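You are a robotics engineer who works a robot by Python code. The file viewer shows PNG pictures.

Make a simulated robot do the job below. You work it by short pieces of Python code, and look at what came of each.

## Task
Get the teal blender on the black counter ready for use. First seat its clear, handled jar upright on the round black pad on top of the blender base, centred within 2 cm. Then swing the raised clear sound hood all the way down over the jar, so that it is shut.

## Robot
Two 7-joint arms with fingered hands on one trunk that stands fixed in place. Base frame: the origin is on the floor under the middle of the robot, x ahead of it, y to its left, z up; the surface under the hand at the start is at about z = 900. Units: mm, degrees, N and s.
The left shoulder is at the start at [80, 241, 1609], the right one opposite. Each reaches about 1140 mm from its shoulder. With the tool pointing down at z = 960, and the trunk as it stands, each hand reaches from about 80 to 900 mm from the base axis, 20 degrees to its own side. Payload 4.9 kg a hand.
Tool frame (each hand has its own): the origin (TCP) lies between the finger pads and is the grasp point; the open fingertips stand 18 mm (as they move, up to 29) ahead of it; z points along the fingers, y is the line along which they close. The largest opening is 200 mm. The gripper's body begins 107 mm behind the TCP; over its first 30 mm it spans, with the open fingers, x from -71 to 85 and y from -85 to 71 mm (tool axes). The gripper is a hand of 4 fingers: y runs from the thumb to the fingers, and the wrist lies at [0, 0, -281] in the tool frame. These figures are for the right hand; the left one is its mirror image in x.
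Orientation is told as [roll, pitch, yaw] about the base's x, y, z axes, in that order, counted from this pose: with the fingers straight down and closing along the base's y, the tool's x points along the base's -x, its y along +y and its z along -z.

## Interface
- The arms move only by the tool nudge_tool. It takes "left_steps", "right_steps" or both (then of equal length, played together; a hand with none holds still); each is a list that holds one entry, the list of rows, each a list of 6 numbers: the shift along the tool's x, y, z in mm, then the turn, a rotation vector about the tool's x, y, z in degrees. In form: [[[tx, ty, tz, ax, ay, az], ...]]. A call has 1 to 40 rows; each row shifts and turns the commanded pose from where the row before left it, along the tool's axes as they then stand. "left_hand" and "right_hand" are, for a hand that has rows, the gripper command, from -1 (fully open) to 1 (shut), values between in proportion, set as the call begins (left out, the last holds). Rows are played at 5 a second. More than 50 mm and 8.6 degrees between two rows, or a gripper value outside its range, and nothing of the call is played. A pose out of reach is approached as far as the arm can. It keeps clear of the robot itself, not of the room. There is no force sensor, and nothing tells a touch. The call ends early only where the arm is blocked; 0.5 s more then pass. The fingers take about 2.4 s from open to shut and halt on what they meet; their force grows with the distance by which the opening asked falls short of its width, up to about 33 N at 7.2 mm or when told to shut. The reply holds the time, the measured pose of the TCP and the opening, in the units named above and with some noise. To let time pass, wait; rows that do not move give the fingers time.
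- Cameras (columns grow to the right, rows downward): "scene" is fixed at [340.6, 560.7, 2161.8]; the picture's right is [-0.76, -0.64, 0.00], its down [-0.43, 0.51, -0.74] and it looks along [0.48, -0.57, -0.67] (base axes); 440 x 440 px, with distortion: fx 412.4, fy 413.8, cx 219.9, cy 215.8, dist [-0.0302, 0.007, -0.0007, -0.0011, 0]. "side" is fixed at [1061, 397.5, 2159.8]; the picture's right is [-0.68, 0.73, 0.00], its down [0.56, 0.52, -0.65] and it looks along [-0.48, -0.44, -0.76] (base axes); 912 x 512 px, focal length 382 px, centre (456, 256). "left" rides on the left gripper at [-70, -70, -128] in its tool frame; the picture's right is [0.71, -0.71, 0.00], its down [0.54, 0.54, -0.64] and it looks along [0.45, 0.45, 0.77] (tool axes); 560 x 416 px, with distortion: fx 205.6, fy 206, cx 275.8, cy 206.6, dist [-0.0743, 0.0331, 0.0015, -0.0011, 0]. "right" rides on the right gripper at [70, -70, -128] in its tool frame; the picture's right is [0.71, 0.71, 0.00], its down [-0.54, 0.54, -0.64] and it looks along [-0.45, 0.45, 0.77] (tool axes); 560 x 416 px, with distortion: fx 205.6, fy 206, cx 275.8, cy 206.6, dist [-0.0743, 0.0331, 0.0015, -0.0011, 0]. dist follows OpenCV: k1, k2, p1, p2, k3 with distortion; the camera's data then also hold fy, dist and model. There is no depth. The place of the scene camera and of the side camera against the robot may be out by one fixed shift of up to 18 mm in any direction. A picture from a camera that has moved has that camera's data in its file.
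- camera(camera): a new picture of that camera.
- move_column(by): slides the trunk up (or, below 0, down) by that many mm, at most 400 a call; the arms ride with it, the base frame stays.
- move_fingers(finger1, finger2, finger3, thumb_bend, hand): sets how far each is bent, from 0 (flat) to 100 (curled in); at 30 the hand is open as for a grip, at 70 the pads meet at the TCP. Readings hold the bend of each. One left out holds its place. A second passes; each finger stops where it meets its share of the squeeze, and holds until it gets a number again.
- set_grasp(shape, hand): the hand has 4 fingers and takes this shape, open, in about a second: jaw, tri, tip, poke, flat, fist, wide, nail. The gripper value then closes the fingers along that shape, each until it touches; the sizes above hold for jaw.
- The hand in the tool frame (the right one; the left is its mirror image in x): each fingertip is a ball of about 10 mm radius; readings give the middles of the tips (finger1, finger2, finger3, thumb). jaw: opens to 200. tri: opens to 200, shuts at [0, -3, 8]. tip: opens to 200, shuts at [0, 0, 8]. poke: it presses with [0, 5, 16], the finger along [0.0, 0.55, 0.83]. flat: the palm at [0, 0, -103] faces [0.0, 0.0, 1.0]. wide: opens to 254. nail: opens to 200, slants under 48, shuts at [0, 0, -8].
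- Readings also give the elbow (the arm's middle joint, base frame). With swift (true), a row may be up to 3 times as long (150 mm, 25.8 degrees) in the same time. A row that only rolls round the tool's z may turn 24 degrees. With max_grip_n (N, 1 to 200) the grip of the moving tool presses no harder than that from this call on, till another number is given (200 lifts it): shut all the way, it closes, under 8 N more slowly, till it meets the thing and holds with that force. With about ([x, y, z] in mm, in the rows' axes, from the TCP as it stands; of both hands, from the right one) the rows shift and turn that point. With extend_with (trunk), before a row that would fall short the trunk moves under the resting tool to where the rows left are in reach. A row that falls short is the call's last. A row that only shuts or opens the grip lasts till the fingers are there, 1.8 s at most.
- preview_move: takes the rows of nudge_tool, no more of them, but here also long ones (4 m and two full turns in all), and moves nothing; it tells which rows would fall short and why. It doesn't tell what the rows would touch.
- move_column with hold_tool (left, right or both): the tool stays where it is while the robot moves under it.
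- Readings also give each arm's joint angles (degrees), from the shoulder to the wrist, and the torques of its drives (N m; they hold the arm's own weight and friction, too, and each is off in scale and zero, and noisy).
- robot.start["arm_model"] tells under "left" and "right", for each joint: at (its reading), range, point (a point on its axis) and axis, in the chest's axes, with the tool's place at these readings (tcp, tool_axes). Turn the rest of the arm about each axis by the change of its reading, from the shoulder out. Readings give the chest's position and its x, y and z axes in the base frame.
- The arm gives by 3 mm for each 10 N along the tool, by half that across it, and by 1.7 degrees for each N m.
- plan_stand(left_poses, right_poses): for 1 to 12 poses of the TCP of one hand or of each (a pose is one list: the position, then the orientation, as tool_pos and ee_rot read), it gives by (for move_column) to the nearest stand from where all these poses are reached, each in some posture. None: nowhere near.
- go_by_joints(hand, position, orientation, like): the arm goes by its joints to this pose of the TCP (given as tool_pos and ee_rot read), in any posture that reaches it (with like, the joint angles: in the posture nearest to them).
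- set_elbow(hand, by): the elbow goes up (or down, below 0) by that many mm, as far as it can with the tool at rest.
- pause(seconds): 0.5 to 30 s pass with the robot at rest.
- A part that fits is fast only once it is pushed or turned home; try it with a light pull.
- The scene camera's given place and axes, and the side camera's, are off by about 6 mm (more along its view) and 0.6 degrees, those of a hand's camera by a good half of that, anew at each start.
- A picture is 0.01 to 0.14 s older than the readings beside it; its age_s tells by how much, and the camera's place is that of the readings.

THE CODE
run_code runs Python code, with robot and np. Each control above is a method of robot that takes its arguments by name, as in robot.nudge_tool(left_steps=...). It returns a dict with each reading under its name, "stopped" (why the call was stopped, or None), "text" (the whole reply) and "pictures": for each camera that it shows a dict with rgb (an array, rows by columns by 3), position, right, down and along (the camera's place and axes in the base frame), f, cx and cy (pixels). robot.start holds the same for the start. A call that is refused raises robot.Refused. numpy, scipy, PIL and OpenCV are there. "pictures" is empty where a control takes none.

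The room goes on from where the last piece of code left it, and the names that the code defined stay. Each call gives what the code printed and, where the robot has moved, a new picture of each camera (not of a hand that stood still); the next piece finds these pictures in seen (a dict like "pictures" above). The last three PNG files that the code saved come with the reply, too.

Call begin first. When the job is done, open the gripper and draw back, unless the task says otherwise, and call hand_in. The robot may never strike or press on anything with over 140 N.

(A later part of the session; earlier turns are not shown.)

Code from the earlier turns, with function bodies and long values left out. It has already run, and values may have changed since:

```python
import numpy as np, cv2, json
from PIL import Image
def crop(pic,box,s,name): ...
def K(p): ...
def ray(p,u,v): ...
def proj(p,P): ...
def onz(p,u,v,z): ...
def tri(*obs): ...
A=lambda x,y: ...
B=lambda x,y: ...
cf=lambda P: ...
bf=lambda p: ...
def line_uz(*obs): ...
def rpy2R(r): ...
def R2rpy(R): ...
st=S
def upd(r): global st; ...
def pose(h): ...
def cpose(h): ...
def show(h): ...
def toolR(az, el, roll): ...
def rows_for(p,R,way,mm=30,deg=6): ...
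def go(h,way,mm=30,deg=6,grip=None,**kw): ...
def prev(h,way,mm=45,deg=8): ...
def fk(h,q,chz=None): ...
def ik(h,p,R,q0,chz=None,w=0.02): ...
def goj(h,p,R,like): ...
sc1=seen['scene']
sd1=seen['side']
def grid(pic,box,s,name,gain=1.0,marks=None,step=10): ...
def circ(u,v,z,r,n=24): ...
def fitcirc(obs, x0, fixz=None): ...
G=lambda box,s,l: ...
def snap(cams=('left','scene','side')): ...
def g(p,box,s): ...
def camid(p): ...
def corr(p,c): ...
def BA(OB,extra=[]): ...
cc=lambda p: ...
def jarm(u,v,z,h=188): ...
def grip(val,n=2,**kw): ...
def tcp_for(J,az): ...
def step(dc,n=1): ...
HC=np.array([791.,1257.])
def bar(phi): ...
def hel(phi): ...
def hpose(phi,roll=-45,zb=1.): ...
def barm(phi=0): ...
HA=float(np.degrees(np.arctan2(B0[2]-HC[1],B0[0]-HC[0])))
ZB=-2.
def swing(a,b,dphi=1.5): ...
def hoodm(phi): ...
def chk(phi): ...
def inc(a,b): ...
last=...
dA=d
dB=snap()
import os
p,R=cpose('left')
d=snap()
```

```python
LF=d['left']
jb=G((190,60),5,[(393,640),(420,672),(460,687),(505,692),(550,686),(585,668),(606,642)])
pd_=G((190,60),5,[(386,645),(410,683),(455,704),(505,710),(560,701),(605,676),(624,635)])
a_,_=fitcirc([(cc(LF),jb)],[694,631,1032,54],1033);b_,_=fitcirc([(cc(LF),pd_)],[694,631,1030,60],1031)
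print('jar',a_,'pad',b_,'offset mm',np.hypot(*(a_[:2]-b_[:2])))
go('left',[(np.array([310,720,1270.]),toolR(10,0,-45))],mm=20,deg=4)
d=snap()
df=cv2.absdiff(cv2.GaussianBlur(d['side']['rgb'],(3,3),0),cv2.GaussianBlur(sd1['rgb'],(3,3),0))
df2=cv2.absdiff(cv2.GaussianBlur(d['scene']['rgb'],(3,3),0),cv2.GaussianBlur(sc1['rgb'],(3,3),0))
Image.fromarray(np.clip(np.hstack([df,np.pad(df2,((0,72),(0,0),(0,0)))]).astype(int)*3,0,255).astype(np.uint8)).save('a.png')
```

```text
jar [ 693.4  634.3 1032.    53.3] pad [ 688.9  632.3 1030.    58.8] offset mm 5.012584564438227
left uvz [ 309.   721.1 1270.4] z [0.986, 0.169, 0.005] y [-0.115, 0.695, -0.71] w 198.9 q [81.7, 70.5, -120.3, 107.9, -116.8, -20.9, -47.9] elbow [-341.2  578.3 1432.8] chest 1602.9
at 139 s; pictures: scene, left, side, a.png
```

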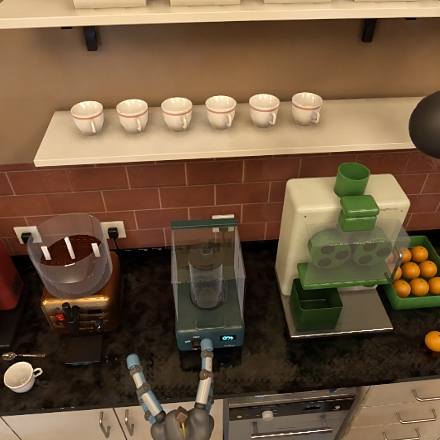

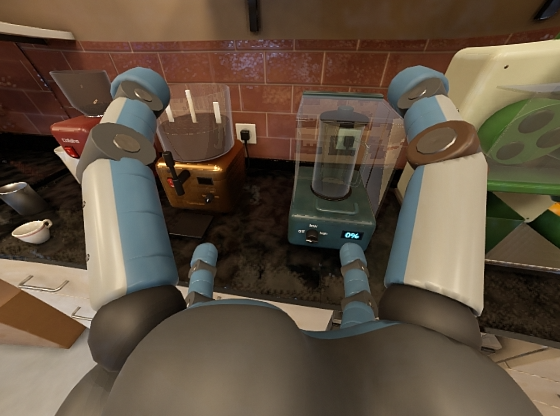

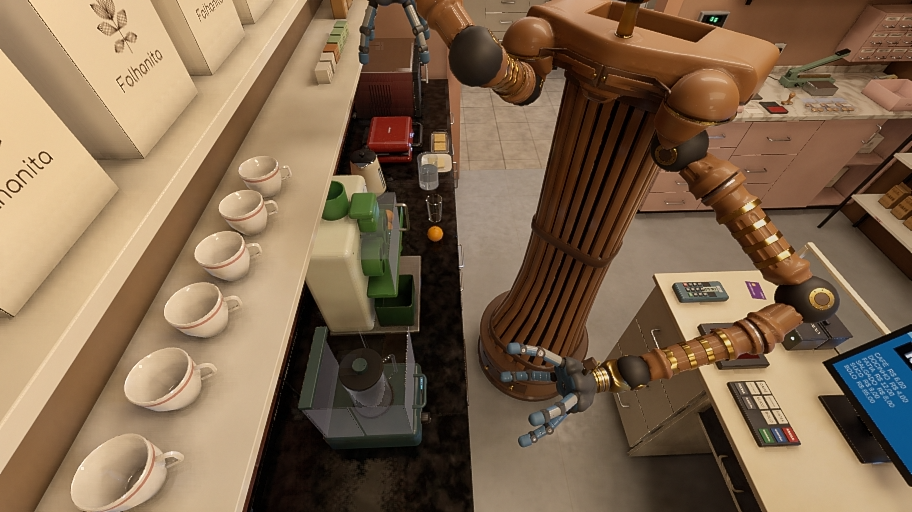

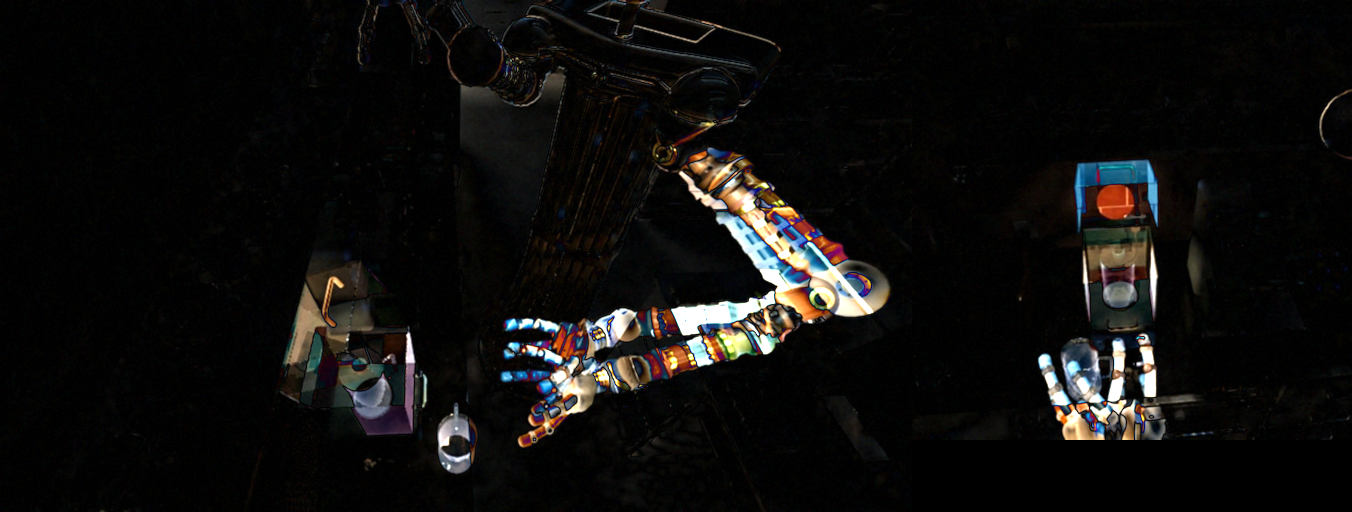

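Request:
hand_in()

```text
Handed in.
```

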